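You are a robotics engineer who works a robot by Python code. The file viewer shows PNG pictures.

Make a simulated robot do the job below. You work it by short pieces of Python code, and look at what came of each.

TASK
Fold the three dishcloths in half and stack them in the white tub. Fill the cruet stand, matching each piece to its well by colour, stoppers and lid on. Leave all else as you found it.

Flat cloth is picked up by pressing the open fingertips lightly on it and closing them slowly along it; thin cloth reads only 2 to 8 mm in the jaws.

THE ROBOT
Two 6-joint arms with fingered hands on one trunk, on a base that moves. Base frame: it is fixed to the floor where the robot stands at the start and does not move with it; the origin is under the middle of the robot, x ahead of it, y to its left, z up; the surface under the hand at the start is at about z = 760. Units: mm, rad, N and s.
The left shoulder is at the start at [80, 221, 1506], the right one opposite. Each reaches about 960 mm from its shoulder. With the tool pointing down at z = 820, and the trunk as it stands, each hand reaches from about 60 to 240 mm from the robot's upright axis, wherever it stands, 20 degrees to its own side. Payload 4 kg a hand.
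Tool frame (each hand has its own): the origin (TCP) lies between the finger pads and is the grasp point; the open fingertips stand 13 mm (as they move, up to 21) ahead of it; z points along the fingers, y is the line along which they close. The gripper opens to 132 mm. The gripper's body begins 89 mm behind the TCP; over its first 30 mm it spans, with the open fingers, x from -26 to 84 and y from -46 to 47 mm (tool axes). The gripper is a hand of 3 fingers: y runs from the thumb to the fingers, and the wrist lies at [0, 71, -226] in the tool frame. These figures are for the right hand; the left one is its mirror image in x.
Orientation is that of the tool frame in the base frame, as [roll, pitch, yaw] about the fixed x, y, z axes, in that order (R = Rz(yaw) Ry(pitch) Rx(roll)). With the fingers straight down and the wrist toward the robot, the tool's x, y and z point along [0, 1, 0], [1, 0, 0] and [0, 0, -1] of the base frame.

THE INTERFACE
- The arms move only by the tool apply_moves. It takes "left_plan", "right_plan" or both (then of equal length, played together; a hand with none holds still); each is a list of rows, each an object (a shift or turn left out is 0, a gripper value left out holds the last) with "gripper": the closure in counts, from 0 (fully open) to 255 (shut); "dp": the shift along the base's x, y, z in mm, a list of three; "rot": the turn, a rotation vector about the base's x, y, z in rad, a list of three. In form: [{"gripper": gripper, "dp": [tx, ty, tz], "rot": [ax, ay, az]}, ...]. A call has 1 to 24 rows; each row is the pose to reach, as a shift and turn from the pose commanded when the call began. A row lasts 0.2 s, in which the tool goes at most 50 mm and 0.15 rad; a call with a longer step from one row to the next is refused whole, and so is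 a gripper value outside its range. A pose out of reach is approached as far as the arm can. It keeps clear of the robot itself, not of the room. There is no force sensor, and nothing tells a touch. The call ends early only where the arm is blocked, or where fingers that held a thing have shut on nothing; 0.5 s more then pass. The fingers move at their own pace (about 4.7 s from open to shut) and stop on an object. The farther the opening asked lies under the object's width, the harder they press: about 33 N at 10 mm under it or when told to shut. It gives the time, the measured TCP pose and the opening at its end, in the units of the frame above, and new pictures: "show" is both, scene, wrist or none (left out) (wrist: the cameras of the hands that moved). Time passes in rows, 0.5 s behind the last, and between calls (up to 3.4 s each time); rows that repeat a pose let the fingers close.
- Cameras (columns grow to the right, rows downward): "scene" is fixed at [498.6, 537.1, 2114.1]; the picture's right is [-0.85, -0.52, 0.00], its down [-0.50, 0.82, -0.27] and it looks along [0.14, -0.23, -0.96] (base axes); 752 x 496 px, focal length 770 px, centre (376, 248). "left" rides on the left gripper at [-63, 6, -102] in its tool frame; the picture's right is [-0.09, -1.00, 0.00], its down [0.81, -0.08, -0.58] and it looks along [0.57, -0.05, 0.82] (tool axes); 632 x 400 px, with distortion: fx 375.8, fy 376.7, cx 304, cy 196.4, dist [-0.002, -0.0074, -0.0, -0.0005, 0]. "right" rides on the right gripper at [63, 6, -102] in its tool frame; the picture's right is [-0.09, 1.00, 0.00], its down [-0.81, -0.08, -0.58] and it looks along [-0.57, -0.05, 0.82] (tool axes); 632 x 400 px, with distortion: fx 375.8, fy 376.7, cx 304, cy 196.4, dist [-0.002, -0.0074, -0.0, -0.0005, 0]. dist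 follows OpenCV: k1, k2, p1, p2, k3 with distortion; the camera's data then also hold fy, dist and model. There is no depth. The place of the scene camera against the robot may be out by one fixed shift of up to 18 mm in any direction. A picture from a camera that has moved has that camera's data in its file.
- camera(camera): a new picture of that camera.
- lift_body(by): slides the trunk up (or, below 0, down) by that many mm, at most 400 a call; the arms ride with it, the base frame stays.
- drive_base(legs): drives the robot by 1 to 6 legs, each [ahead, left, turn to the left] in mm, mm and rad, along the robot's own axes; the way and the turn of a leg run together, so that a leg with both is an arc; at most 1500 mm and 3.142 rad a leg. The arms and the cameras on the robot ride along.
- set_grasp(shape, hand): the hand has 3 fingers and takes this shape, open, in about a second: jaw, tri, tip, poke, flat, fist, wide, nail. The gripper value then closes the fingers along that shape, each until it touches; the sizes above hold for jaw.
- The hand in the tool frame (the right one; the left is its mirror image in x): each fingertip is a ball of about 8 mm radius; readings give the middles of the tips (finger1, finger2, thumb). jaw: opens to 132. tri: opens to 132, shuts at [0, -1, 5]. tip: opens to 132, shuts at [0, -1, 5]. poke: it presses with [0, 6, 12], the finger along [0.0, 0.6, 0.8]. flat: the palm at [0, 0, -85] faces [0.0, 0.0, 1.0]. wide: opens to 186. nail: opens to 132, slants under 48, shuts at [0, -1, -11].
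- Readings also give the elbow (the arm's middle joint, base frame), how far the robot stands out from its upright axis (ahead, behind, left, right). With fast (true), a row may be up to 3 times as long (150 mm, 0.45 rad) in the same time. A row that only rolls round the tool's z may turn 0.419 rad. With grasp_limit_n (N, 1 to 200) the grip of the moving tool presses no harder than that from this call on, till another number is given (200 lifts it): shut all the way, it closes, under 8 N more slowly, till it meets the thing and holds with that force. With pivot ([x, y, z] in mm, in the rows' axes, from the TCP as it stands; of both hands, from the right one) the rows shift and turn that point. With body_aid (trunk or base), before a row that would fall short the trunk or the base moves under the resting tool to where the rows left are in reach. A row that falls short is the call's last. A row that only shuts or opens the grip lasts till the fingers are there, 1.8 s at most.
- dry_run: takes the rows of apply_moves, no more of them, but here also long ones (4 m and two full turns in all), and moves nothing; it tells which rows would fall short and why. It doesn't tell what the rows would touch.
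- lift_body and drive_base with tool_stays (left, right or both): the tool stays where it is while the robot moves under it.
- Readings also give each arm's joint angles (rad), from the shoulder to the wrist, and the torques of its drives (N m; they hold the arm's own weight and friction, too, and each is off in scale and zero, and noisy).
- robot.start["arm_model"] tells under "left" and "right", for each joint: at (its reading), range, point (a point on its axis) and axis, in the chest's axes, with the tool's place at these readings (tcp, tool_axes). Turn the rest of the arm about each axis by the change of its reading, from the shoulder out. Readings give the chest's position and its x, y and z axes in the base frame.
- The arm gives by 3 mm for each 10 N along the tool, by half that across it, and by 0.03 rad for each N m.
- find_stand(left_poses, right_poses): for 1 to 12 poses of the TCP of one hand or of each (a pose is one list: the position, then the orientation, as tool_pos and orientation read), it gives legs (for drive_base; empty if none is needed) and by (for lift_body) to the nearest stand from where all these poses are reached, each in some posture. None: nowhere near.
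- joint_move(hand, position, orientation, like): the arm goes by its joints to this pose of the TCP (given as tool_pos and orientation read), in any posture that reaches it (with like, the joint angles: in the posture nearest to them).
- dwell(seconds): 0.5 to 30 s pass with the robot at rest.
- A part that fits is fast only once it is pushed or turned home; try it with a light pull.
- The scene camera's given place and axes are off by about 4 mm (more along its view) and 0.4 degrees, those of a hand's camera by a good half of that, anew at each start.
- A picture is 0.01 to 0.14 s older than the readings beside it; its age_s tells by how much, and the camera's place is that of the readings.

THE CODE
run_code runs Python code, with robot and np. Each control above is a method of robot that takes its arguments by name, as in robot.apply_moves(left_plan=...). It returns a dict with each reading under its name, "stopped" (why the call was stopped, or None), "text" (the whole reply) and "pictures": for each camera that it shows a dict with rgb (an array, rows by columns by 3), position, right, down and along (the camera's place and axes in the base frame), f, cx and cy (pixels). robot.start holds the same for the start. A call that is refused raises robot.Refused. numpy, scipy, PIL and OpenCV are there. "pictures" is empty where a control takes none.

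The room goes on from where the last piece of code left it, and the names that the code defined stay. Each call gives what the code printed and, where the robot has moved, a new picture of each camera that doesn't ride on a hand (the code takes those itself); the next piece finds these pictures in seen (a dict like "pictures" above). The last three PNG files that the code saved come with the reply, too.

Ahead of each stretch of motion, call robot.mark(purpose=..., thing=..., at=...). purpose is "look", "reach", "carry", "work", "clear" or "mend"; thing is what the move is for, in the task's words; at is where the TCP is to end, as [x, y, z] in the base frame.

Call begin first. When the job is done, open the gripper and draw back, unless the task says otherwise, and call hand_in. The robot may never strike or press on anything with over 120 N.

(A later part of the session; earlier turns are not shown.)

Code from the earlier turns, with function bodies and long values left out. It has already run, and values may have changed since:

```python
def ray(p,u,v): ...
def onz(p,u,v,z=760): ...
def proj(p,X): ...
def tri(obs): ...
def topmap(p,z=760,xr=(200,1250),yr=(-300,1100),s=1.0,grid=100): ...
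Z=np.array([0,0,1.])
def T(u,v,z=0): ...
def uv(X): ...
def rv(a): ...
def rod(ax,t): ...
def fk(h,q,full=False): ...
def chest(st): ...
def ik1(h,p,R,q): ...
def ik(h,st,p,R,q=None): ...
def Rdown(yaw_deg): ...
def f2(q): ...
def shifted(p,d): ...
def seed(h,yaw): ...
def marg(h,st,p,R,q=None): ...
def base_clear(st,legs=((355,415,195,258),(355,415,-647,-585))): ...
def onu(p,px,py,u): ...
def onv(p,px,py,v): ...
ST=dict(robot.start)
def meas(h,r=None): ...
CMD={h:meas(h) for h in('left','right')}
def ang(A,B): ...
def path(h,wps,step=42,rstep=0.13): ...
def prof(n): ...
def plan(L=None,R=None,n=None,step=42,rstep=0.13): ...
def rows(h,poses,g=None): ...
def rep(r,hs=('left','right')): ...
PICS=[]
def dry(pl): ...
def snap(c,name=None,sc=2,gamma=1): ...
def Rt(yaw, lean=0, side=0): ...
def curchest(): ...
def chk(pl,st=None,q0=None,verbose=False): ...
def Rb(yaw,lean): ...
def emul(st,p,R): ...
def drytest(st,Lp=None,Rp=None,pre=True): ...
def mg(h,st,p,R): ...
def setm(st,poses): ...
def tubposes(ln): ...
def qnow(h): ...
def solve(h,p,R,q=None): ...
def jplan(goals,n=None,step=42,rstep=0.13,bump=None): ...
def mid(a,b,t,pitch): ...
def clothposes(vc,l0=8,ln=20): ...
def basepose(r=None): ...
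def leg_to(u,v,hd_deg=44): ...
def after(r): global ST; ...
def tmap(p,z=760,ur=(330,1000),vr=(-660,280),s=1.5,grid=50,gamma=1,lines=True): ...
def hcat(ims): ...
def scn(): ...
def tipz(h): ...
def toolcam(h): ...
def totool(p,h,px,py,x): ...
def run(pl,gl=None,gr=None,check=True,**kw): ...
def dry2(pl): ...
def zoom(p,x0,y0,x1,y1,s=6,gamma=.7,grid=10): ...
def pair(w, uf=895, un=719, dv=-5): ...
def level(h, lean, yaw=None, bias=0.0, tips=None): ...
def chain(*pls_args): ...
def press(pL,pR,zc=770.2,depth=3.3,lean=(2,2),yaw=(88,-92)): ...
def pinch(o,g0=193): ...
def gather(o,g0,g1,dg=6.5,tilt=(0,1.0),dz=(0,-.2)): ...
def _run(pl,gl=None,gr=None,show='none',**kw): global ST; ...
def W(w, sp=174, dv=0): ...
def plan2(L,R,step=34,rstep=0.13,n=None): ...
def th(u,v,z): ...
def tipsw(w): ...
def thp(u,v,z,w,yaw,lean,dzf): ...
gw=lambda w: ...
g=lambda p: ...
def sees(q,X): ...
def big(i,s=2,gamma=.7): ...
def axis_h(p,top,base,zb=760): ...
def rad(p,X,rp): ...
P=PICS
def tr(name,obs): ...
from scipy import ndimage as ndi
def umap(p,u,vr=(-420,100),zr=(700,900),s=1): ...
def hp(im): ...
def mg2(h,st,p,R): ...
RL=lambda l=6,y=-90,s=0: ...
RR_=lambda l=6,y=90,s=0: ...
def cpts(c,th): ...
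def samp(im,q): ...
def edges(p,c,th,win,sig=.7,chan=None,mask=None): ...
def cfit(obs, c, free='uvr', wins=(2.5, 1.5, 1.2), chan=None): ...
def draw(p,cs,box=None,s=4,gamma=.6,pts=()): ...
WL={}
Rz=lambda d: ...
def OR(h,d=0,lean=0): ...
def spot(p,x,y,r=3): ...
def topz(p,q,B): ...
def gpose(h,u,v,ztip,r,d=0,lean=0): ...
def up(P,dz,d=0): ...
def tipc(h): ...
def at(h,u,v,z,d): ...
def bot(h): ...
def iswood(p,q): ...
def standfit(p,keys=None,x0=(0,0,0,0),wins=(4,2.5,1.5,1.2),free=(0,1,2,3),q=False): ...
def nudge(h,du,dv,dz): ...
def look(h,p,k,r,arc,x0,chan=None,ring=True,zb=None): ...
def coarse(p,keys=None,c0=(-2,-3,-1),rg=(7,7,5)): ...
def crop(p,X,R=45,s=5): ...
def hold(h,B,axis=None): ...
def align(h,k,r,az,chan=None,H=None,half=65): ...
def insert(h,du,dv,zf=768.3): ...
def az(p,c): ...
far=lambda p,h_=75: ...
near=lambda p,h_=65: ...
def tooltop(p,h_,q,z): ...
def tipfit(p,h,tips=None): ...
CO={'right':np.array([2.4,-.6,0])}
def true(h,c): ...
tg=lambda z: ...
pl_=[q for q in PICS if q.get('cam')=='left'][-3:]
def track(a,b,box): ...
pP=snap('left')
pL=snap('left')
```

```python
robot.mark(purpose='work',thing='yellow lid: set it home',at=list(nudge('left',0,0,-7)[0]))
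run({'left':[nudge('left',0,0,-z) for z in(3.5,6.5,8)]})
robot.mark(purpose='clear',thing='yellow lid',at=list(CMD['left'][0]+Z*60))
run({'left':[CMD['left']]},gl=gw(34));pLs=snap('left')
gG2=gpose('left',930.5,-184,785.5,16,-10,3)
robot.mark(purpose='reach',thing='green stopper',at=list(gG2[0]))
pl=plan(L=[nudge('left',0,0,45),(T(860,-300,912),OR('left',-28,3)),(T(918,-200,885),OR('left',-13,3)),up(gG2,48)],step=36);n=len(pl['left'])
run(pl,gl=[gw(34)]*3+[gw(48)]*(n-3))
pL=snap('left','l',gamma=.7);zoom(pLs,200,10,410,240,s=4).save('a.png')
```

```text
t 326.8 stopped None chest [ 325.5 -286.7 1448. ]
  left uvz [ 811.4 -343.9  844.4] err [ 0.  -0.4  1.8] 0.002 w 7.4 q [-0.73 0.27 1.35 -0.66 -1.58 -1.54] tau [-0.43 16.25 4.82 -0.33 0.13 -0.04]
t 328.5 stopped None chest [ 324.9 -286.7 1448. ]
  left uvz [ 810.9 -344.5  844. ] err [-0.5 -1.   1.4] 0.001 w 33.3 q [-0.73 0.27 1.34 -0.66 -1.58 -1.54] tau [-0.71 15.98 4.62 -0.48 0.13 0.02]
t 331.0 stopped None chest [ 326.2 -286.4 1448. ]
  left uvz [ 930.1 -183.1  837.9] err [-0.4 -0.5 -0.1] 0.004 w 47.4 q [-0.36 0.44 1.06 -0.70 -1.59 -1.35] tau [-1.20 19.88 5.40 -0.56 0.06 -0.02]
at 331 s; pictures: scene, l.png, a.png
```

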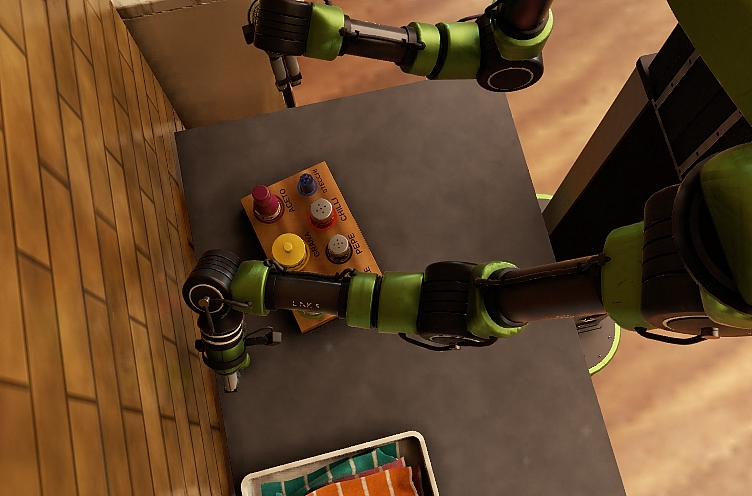

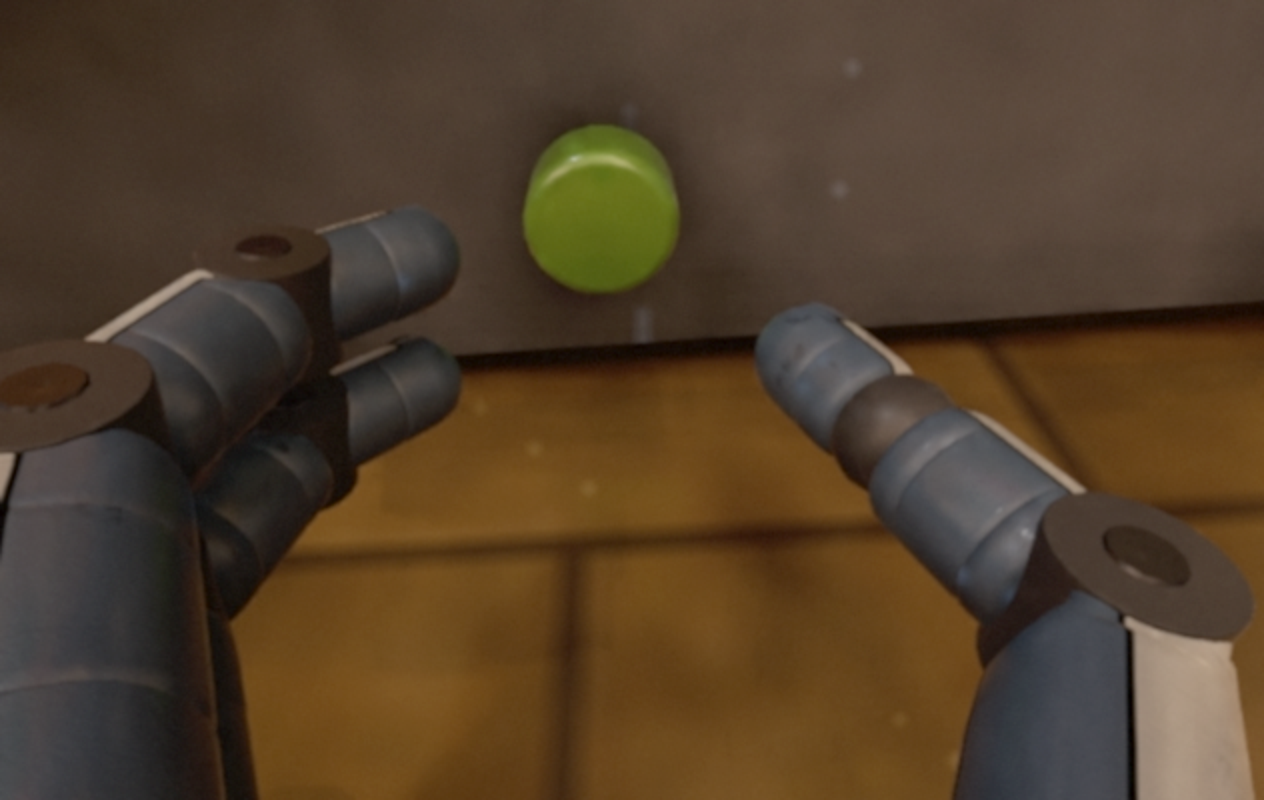

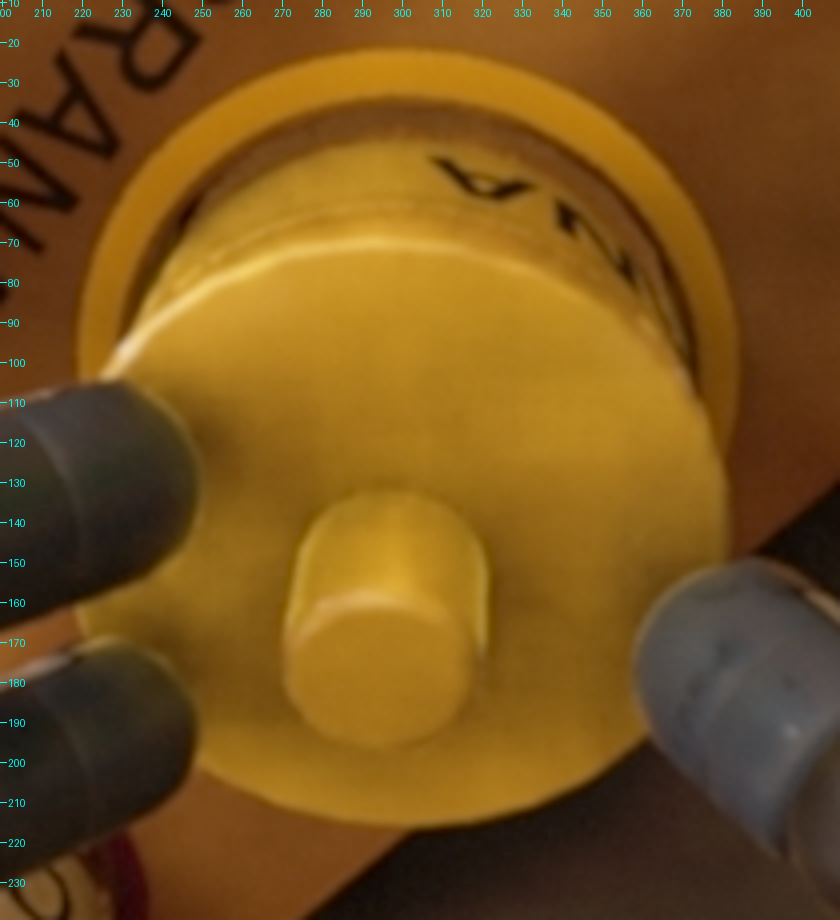

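```python
CO['left']=tipfit(pL,'left');print(CO['left'])
c=(930,-184);cg=(-.5,1,-.5);pGh=pL
t_=cfit([far(pL),far(P[143],60),far(P[152],60),far(P[147],50)],(*c,792.5,15.5),free='uvzr',wins=(4,2,1.2),chan=cg);print('top',t_[0].round(1),t_[1:])
t0=cfit([far(pL,85)],t_[0],wins=(3,1.2),chan=cg);n0=cfit([near(pL)],(*t0[0][:2],778,t0[0][3]+.5),wins=(4,2,1.2),chan=cg,free='uv');print(t0[0].round(1),n0[0].round(1))
draw(pL,[t0[0],n0[0]],s=7).save('a.png')
```

```text
[202.4 124.3] [203.5 129.6  26. ] seen - told (tool xy) [ 1.7 -0.2 -0. ]
[207.1 188. ] [207.  191.2  23.2] seen - told (tool xy) [1.4 0.1 0. ]
[402.  177.4] [400.6 178.3  24.1] seen - told (tool xy) [0.4 0.4 0. ]
[1.2 0.1 0. ]
top [ 930.3 -184.7  792.7   15.7] (0.28, 111)
[ 930.3 -184.6  792.7   15.7] [ 930.4 -184.6  778.    16.2]
at 331 s; pictures: a.png
```

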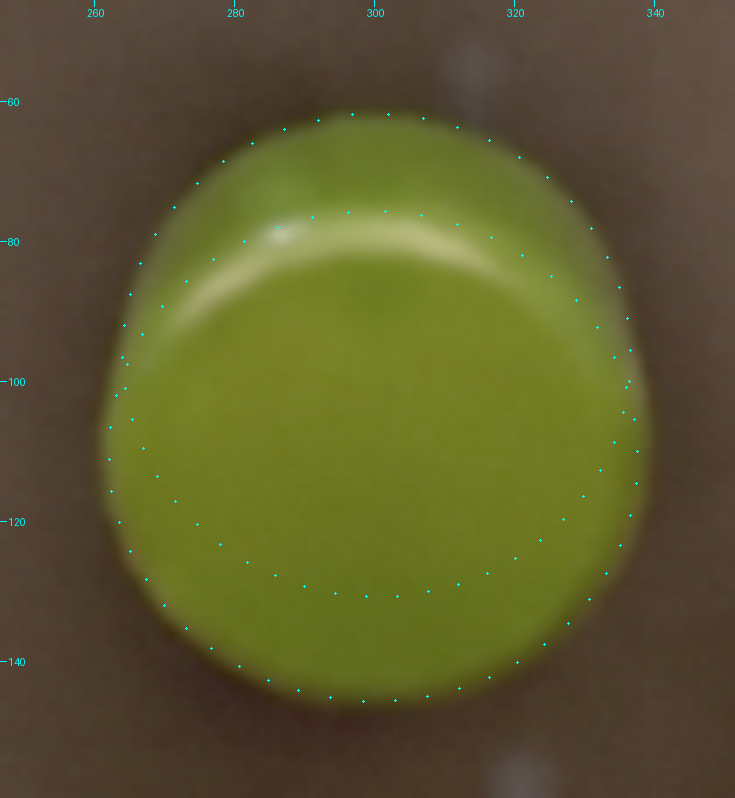

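```python
c=true('left',(930.3,-184.6,786));print(c)
gG2=gpose('left',c[0],c[1],785.5,16.2,-10,3)
run(plan(L=[up(gG2,20),gG2],step=24));pG0=snap('left');c=(930.3,-184.6)
t0=cfit([far(pG0,85)],t0[0],wins=(5,2,1.2),chan=cg,free='uv');n0=cfit([near(pG0)],n0[0],wins=(5,2,1.2),chan=cg,free='uv')
run({'left':[gG2]},gl=255,grasp_limit_n=16);pL=snap('left')
t1=cfit([far(pL,50)],t0[0],wins=(7,3,1.2),chan=cg,free='uv');n1=cfit([(pL,(170-55,170+5))],n0[0],wins=(5,3,1.2),chan=cg,free='uv')
print(t0[0].round(1),n0[0].round(1),t1[0].round(1),n1[0].round(1),tipc('left'),ST['left_fingertips'])
hcat([draw(pG0,[t0[0],n0[0]],box=(220,90,380,240),s=5),draw(pL,[t1[0],n1[0]],box=(220,90,380,240),s=5)]).save('a.png')
```

```text
[ 929.2 -184.3  785.9]
t 332.0 stopped None chest [ 326.3 -286.3 1448. ]
  left uvz [ 928.6 -183.4  790.1] err [-0.6 -0.4  0.1] 0.005 w 47.4 q [-0.36 0.49 0.84 -0.70 -1.46 -1.24] tau [-1.11 21.32 5.04 -0.52 0.00 -0.03]
t 333.8 stopped None chest [ 326.2 -286.2 1448. ]
  left uvz [ 928.8 -183.4  790.1] err [-0.4 -0.4  0.1] 0.004 w 21.5 q [-0.36 0.49 0.84 -0.70 -1.46 -1.24] tau [-1.16 20.93 5.07 -0.42 -0.05 -0.05]
[ 929.5 -184.5  792.7   15.7] [ 930.1 -184.3  778.    16.2] [ 930.  -185.5  792.7   15.7] [ 930.6 -185.2  778.    16.2] [ 930.4 -186.1  785.3   13.9] [[-13.0, 18.6, 4.9], [12.1, 21.8, 5.4], [-0.2, -19.4, 4.1]]
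at 334 s; pictures: scene, a.png
```

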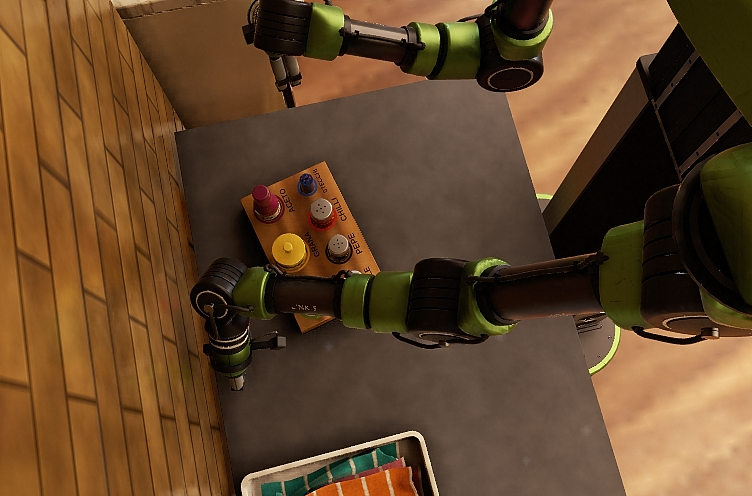

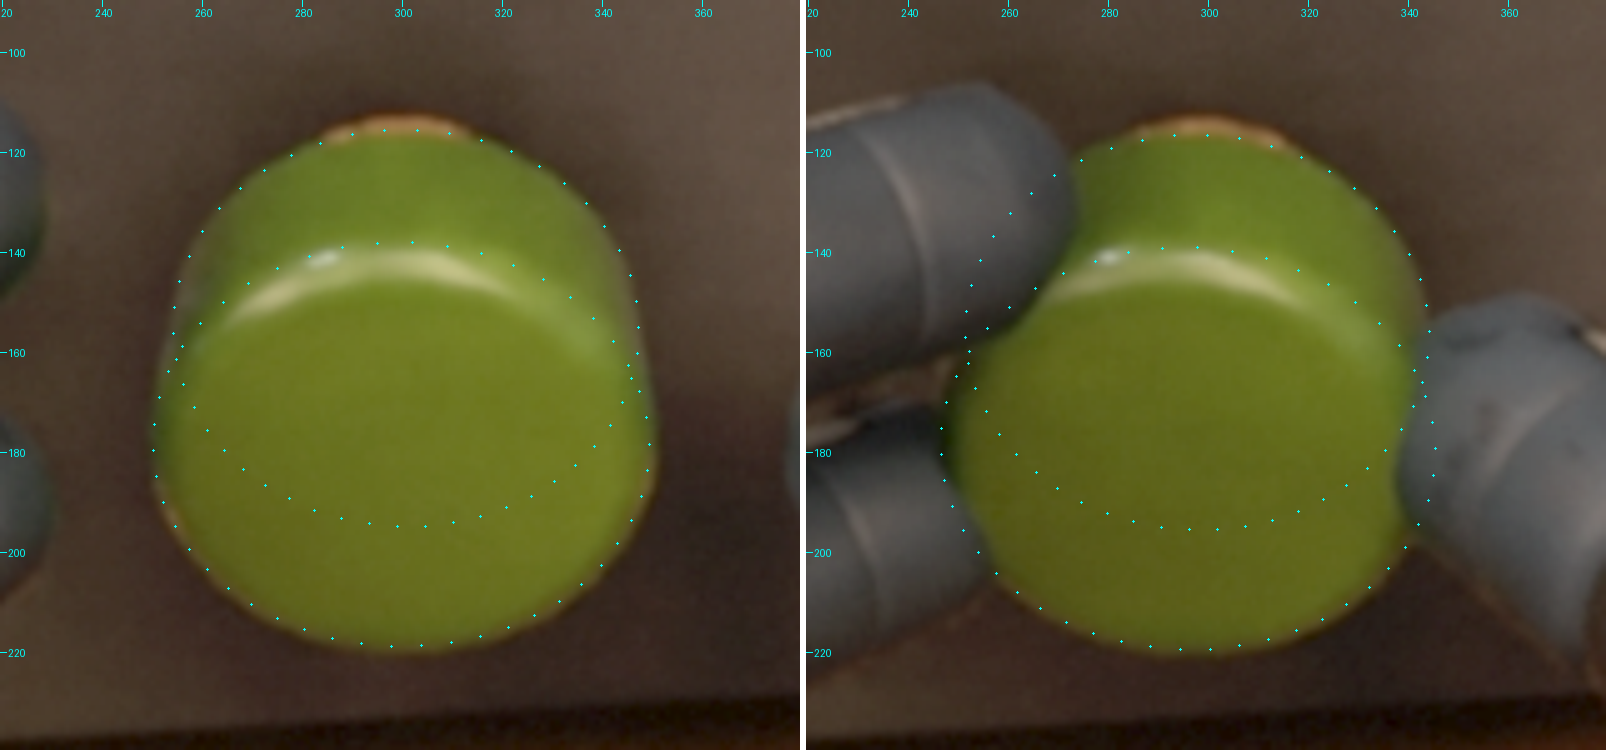

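```python
hold('left',(930.3,-185.2,760))
robot.mark(purpose='carry',thing='green stopper',at=list(at('left',786.6,-253.9,863,-27)[0]))
pl=plan(L=[at('left',929,-186,790,0),at('left',895,-200,870,-8),at('left',820,-238,906,-22),at('left',788,-253,905,-27),at('left',786.6,-253.9,896,-27)],step=36)
run(pl)
pL=snap('left');B=bot('left')
t1=cfit([(pL,(-37-50,-37+50))],(B[0],B[1],B[2]+32.7,15.7),wins=(6,3,1.2),chan=cg,free='uv')
m1=cfit([(pL,(143-80,143+40))],(786.6,-253.9,881.3,12.3),wins=(6,3,1.2),chan=(0,-1,0),free='uv')
xL=standfit(pL,x0=coarse(pL),wins=(2.5,1.5,1.2));w_=WL['olio'][0]+xL
print(B.round(1),t1[0].round(1),m1[0].round(1),m1[1:],w_.round(1))
draw(pL,[t1[0],m1[0],w_],box=(210,0,400,240),s=5).save('a.png')
```

```text
in tool [ 0.2  1.7 30.1]
t 336.2 stopped None chest [ 325.6 -286.2 1448. ]
  left uvz [ 786.2 -251.8  926. ] err [ 0.  -0.3 -0.1] 0.004 w 21.5 q [-0.62 0.08 1.82 -0.72 -1.76 -1.77] tau [-1.19 12.25 5.48 -0.44 0.23 -0.03]
stand [-0.7 -2.6 -3.6 -0.1] res 0.27 {'stec': 7, 'chil': 31, 'gran': 19, 'pepe': 21, 'olio': 36}
[ 786.7 -254.1  895.9] [ 785.9 -254.3  928.6   15.7] [ 787.4 -254.6  881.3   12.3] (0.2, 26) [ 787.1 -254.2  797.4   31.4]
at 336 s; pictures: scene, a.png
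```

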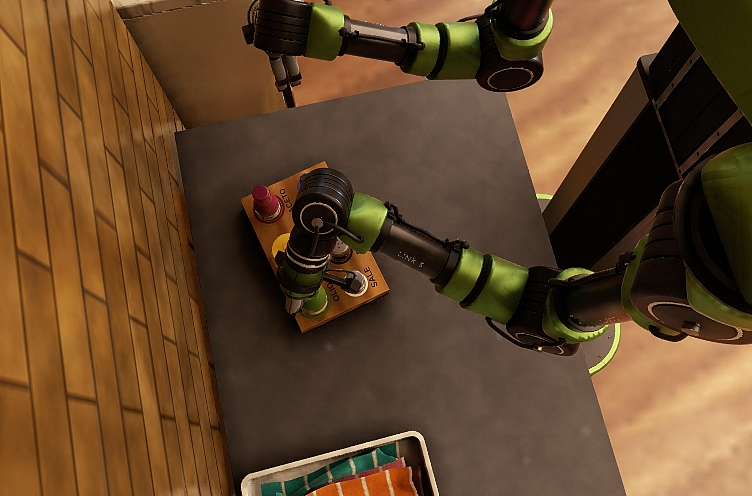

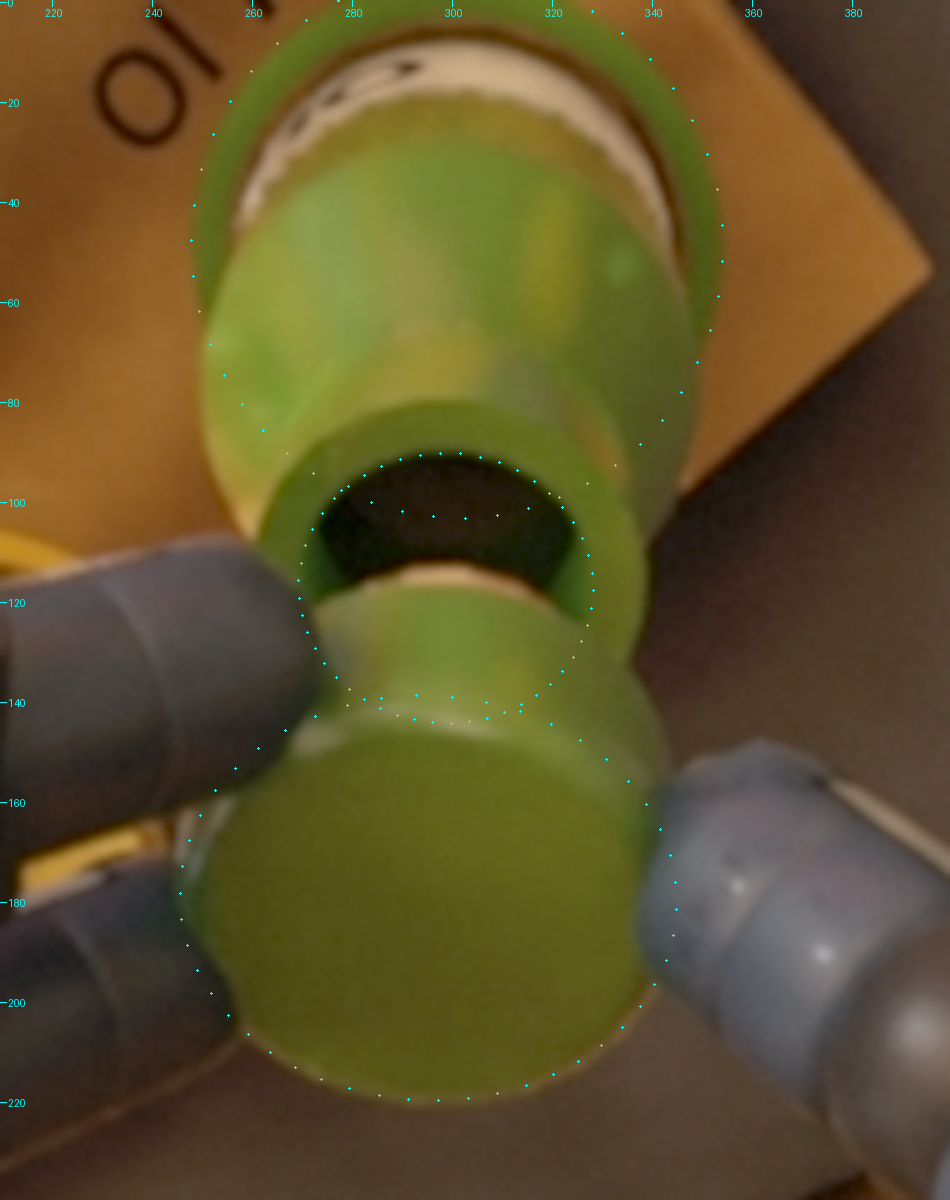

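```python
robot.mark(purpose='work',thing='green stopper: press it home',at=list(nudge('left',1,-.3,-33)[0]))
e0=(meas('left')[0]-CMD['left'][0])[2]
run({'left':[nudge('left',1,-.3,-z) for z in(5,11,16,22,27)]})
e=(meas('left')[0]-CMD['left'][0])[2]-e0;assert e<1.3,e
run({'left':[nudge('left',0,0,-z) for z in(2.5,5,8,11,13,13)]},gl=255,grasp_limit_n=30)
pP=snap('left');print(bot('left'));zoom(pP,210,0,400,240,s=4).save('a.png')
```

```text
t 337.6 stopped None chest [ 325.3 -286.2 1448. ]
  left uvz [ 787.  -252.5  899. ] err [-0.2 -0.6 -0.1] 0.002 w 21.5 q [-0.62 0.07 1.75 -0.71 -1.71 -1.72] tau [-1.28 12.35 5.38 -0.48 0.32 0.07]
t 338.9 stopped None chest [ 322.7 -286.2 1448.2]
  left uvz [ 787.1 -252.3  894.2] err [-0.1 -0.5  8.1] 0.007 w 22.9 q [-0.62 0.07 1.73 -0.70 -1.69 -1.71] tau [-0.63 5.28 0.81 0.35 0.38 0.08]
[ 787.7 -254.8  864.1]
at 339 s; pictures: scene, a.png
```

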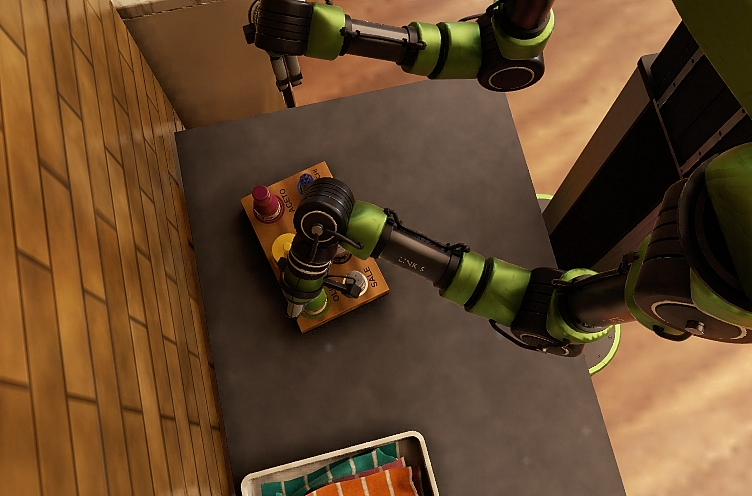

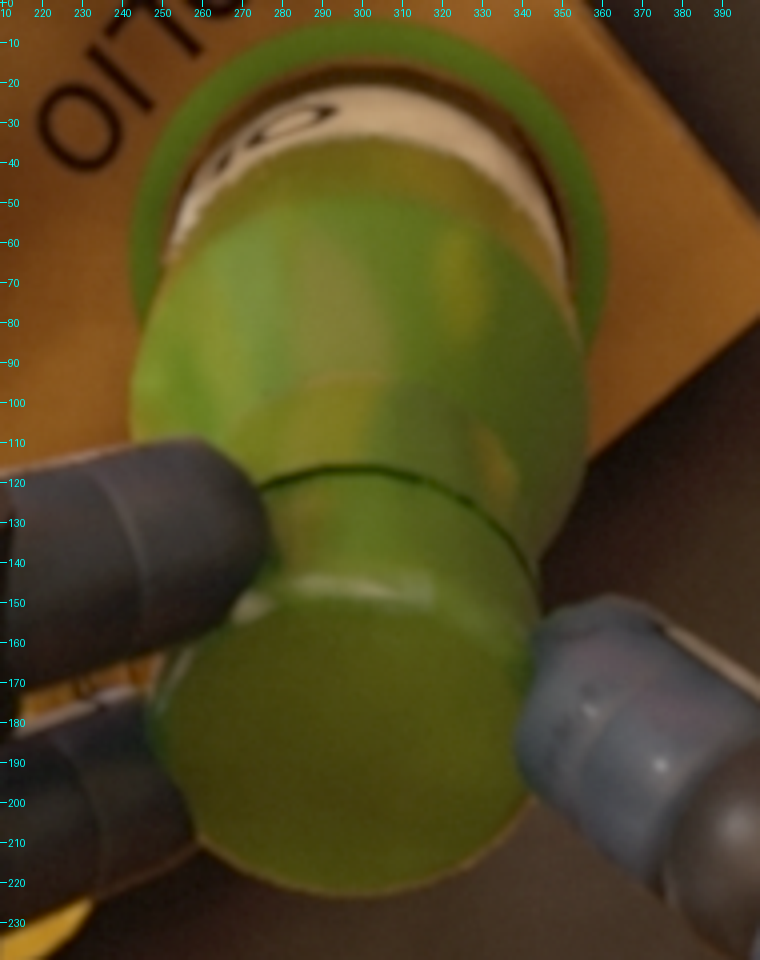

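```python
robot.mark(purpose='clear',thing='green stopper',at=list(T(715,60,935)))
run({'left':[nudge('left',0,0,4),nudge('left',0,0,7)]});run({'left':[CMD['left']]},gl=gw(48));pGs=snap('left')
pl=plan(L=[nudge('left',0,0,38),(T(755,-140,945),OR('left',-25,3)),(T(715,60,935),OR('left',-5,5))],step=40)
run(pl)
pL=snap('left','l',gamma=.7);S3=scn();zoom(S3,225,150,410,340,s=6,gamma=.7).save('a.png');zoom(pGs,210,0,400,240,s=3).save('b.png')
```

```text
t 339.6 stopped None chest [ 324.7 -286.3 1447.8]
  left uvz [ 787.6 -252.4  894.7] err [ 0.4 -0.5  1.6] 0.004 w 23.7 q [-0.62 0.07 1.74 -0.70 -1.69 -1.71] tau [-1.37 10.62 4.25 -0.31 0.21 0.01]
t 341.1 stopped None chest [ 325.4 -286.3 1448. ]
  left uvz [ 787.5 -252.   893.2] err [ 0.3 -0.1  0.1] 0.002 w 47.4 q [-0.62 0.07 1.73 -0.70 -1.69 -1.71] tau [-0.47 12.06 5.92 -0.44 0.10 -0.07]
t 343.8 stopped None chest [ 324.9 -285.6 1448. ]
  left uvz [714.5  60.4 934.7] err [-0.5  0.4 -0.3] 0.004 w 47.4 q [0.20 -0.21 2.15 -0.64 -1.61 -1.96] tau [-0.45 6.37 5.71 -0.37 0.22 -0.02]
at 344 s; pictures: scene, l.png, a.png, b.png
```

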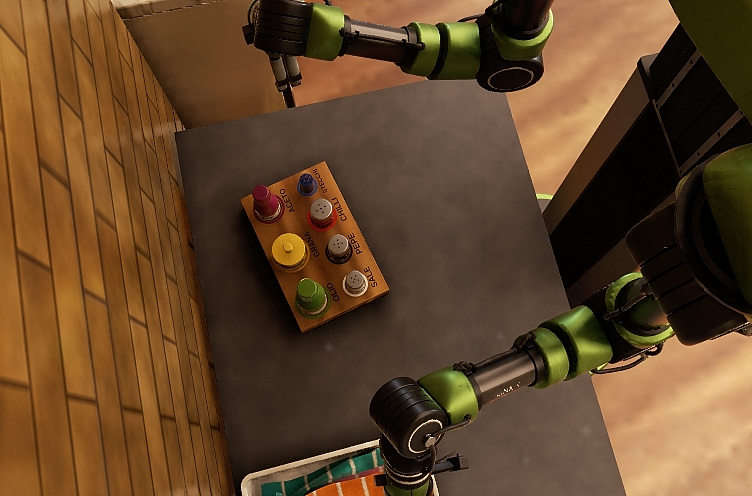

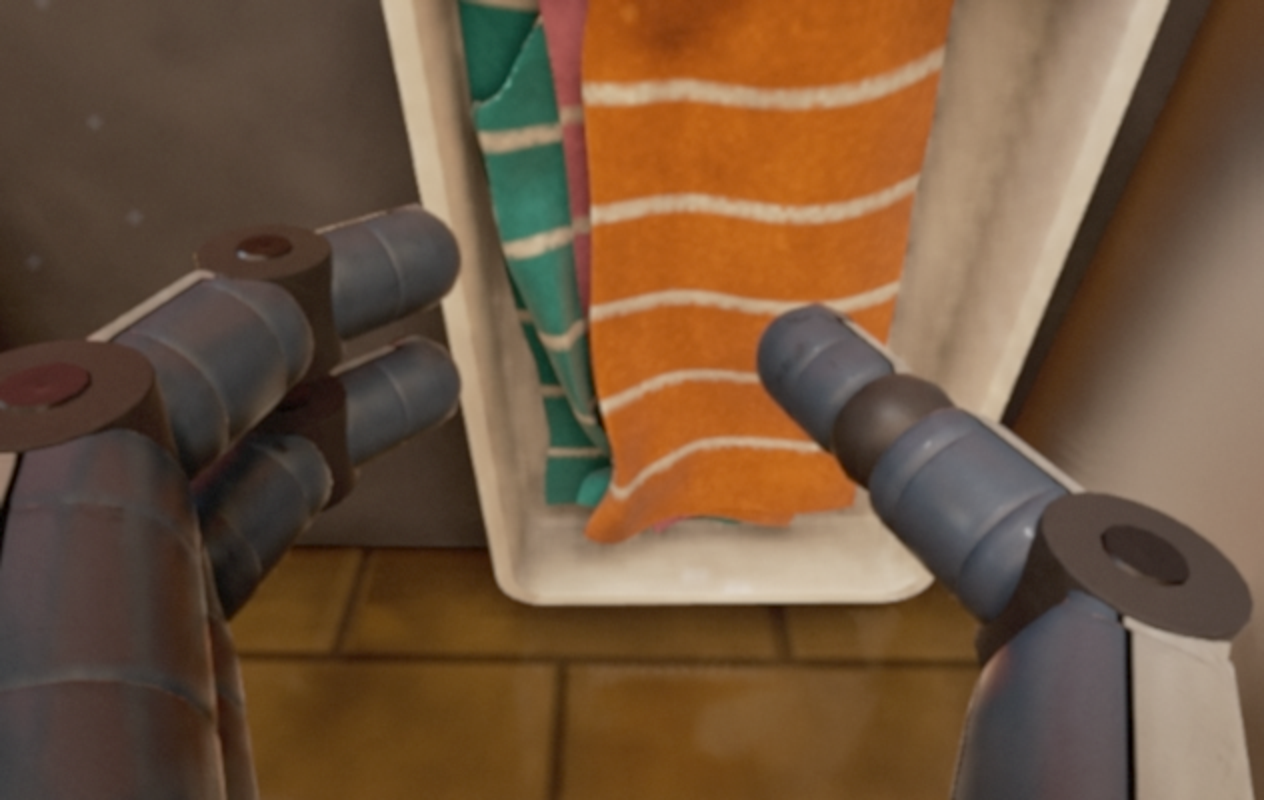

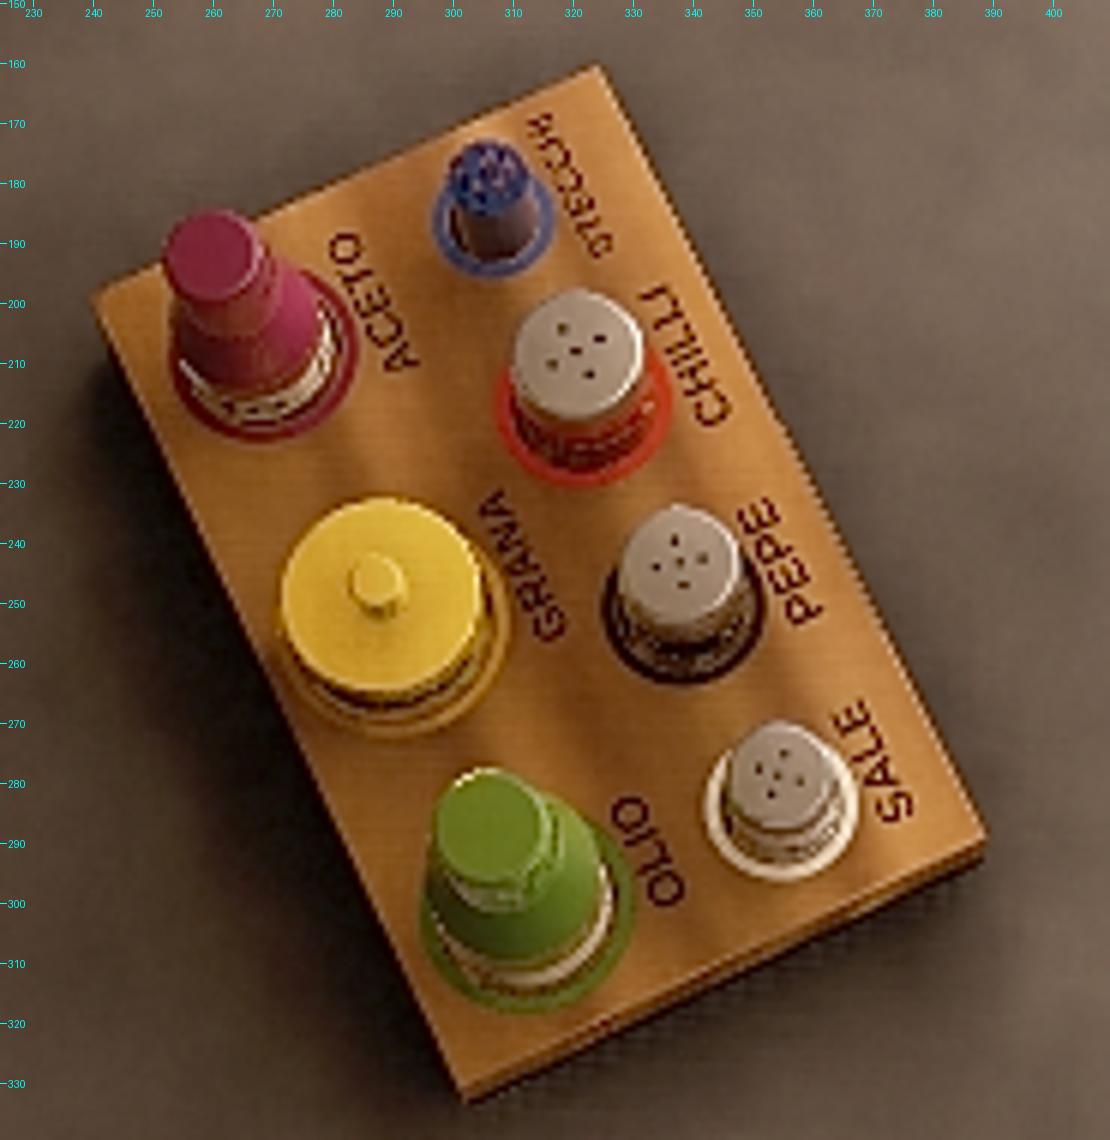

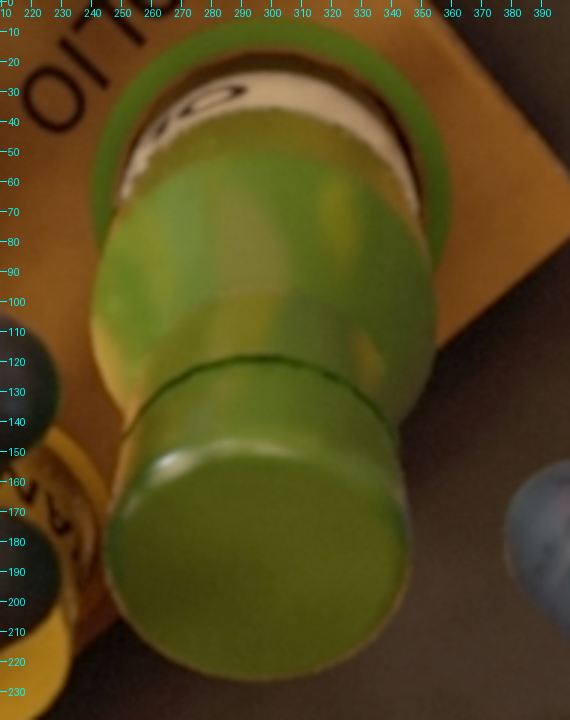

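```python
p1=P[133]
hcat([zoom(p1,280,20,400,220,s=6),zoom(pL,240,100,360,300,s=6)]).save('a.png')
hcat([zoom(p1,280,200,400,370,s=6),zoom(pL,220,0,340,170,s=6)]).save('b.png')
```

```text
at 344 s; pictures: a.png, b.png
```

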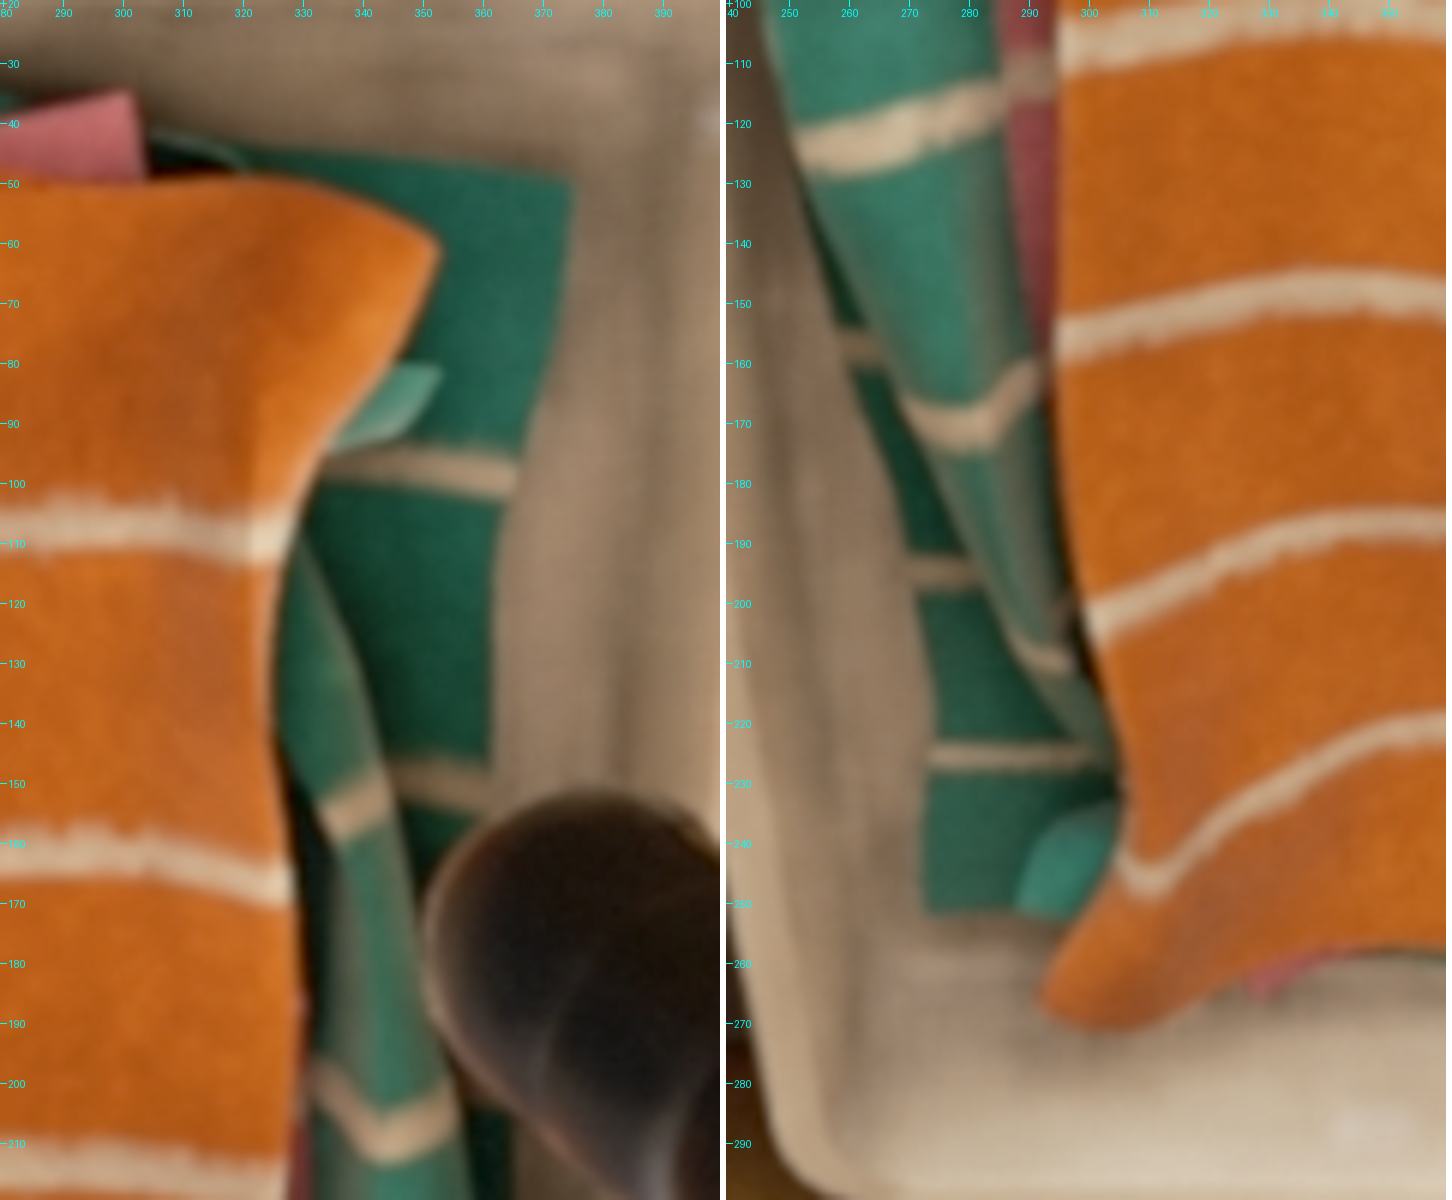

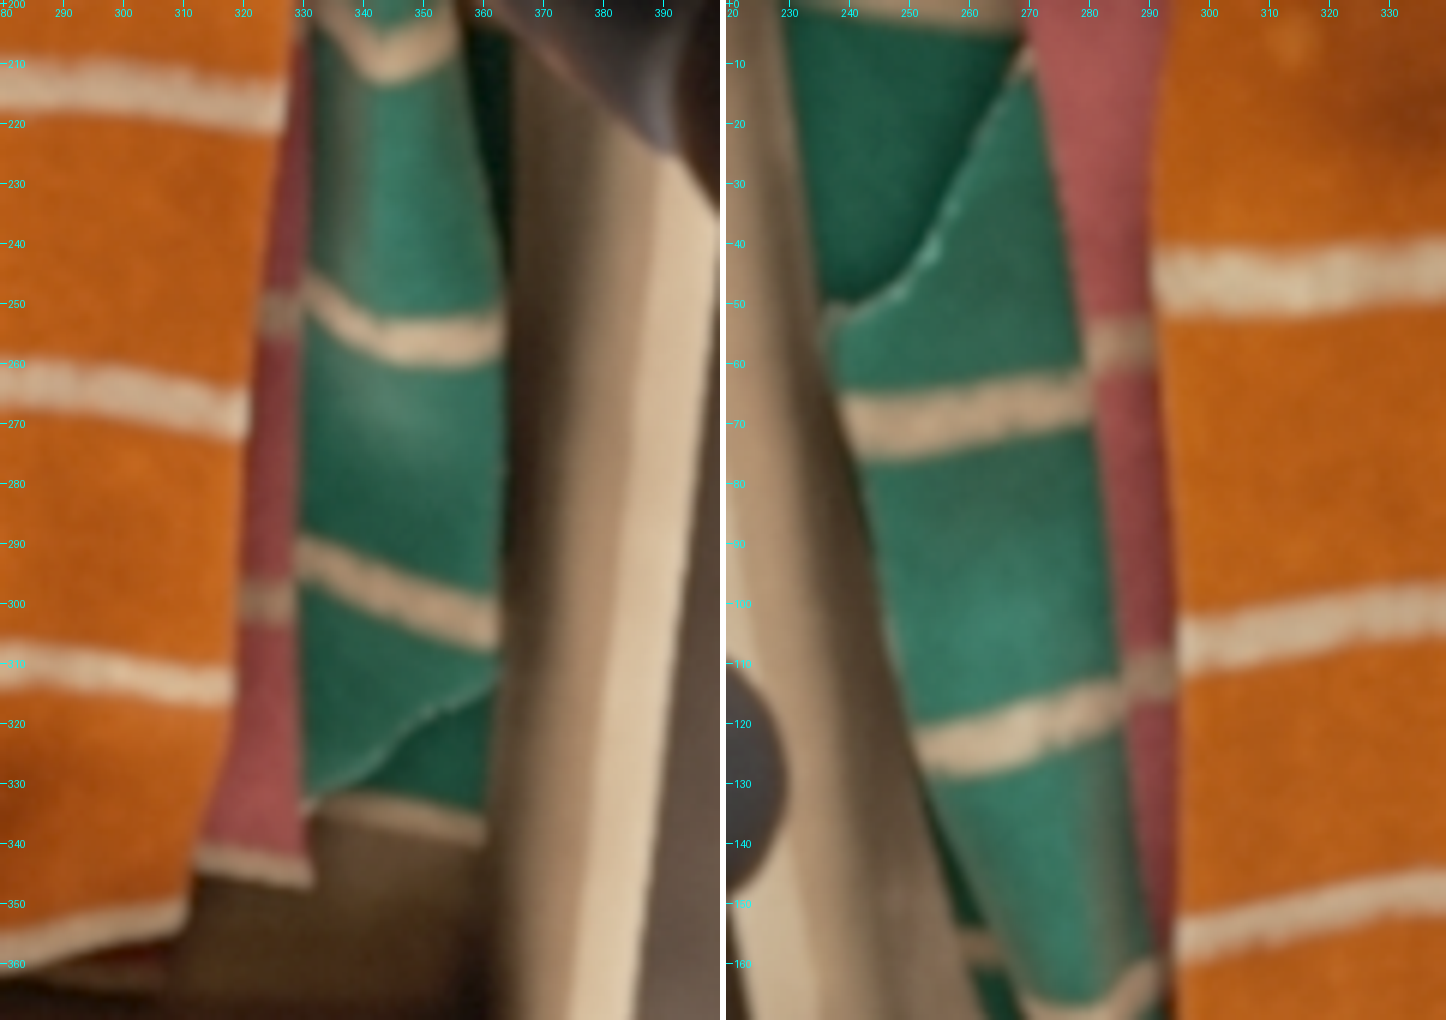

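```python
for nm,a,b in(('teal lower far corner',(374.5,49.5),(272.5,251.5)),('teal upper far corner',(353,81),(288,250.5)),('orange far fold corner',(353,61),(291.5,266)),('orange stripe5 crest',(324,109),(310,246)),('orange stripe4 fold',(328,167),(300,204)),('orange stripe3 fold',(327,217),(294.5,156)),('orange stripe2',(321,268),(294.5,107)),('teal crest s3',(343,209),(281,171)),('teal crest s4',(336,157),(294,210)),('teal s2',(362,255),(252,124)),('teal near upper',(362.5,313),(236,53)),('pink far corner',(301,35),(329,265))):
    tr(nm,[(p1,a),(pL,b)])
```

```text
teal lower far corner [935.2  27.8 771.9] [0.3, 0.3]
teal upper far corner [909.6  44.9 793.2] [0.2, 0.2]
orange far fold corner [921.3  48.  802.2] [0.5, 0.5]
orange stripe5 crest [888.8  64.8 806.3] [0.7, 0.7]
orange stripe4 fold [848.9  56.5 795.8] [0.1, 0.1]
orange stripe3 fold [808.8  52.  784.4] [0.0, 0.0]
orange stripe2 [766.7  52.6 784.5] [0.1, 0.1]
teal crest s3 [817.9  41.6 792. ] [0.0, 0.0]
teal crest s4 [856.5  51.3 795. ] [0.1, 0.1]
teal s2 [780.3  21.2 785.3] [0.2, 0.2]
teal near upper [729.3  14.5 783.3] [0.1, 0.1]
pink far corner [936.9  84.1 787.5] [1.1, 1.1]
at 344 s; pictures: none, as the robot has not moved
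```

```python
robot.mark(purpose='clear',thing='both hands, job done',at=list(T(630,20,965)))
pl=plan(L=[(T(630,20,965),OR('left',-12,8))],R=[(T(650,-590,965),OR('right',14,8))],step=36)
run(pl,gl=gw(75),gr=gw(72))
S4=scn();tmap(S4,z=785,ur=(620,1000),vr=(-520,130),s=2,grid=50,gamma=.7,lines=False).save('a.png')
```

```text
t 345.4 stopped None chest [ 324.1 -285.4 1448. ]
  left uvz [629.9  20.6 965.2] err [-0.1  0.6  0.2] 0.006 w 74.7 q [0.13 -0.52 2.45 -0.60 -1.54 -1.97] tau [-0.35 0.13 5.43 -0.39 0.24 -0.07]
  right uvz [ 649.7 -588.5  965.6] err [-0.3  1.5  0.6] 0.002 w 70.7 q [0.11 -0.46 2.42 -0.60 -1.56 -1.99] tau [1.03 -1.03 5.46 -0.45 0.36 -0.07]
at 345 s; pictures: scene, a.png
```

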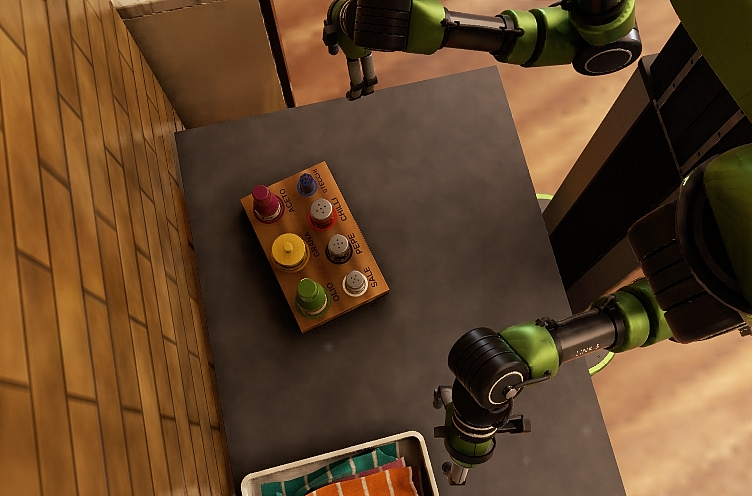

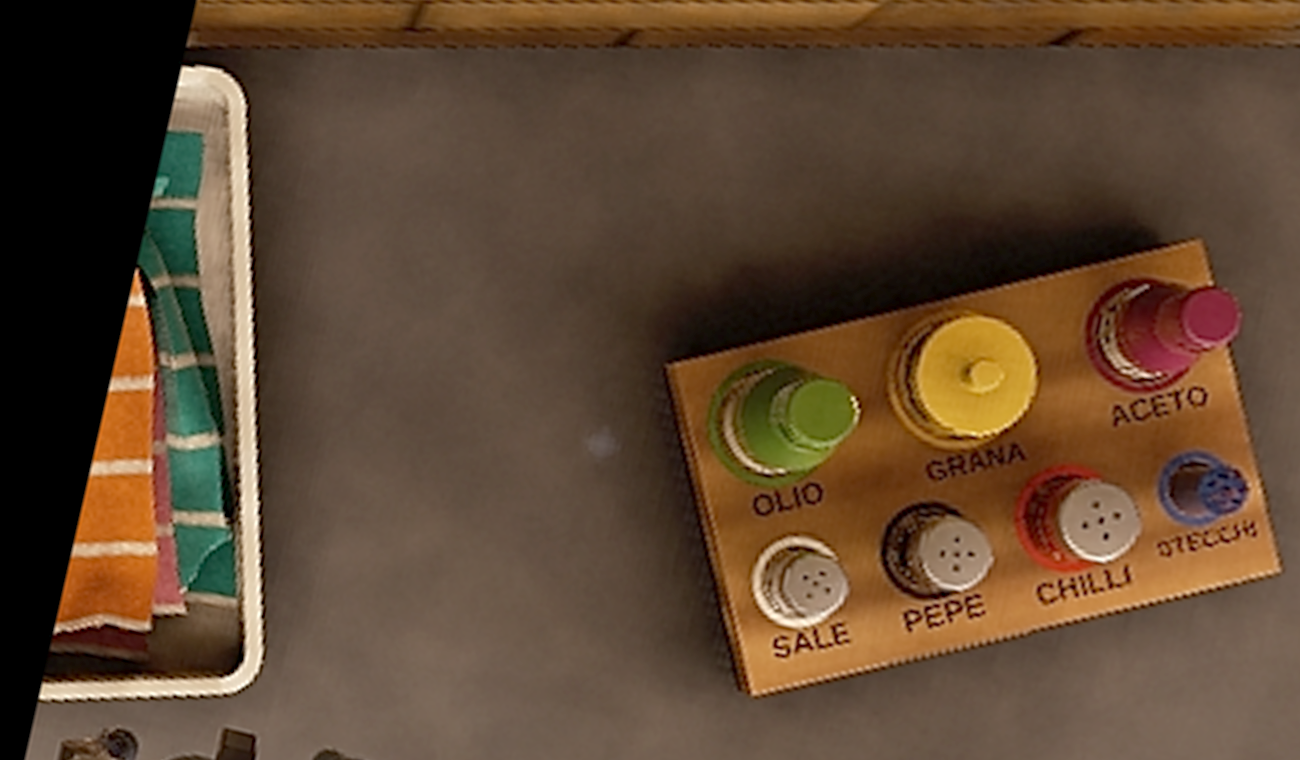

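Request:
hand_in()

```text
Handed in.
```

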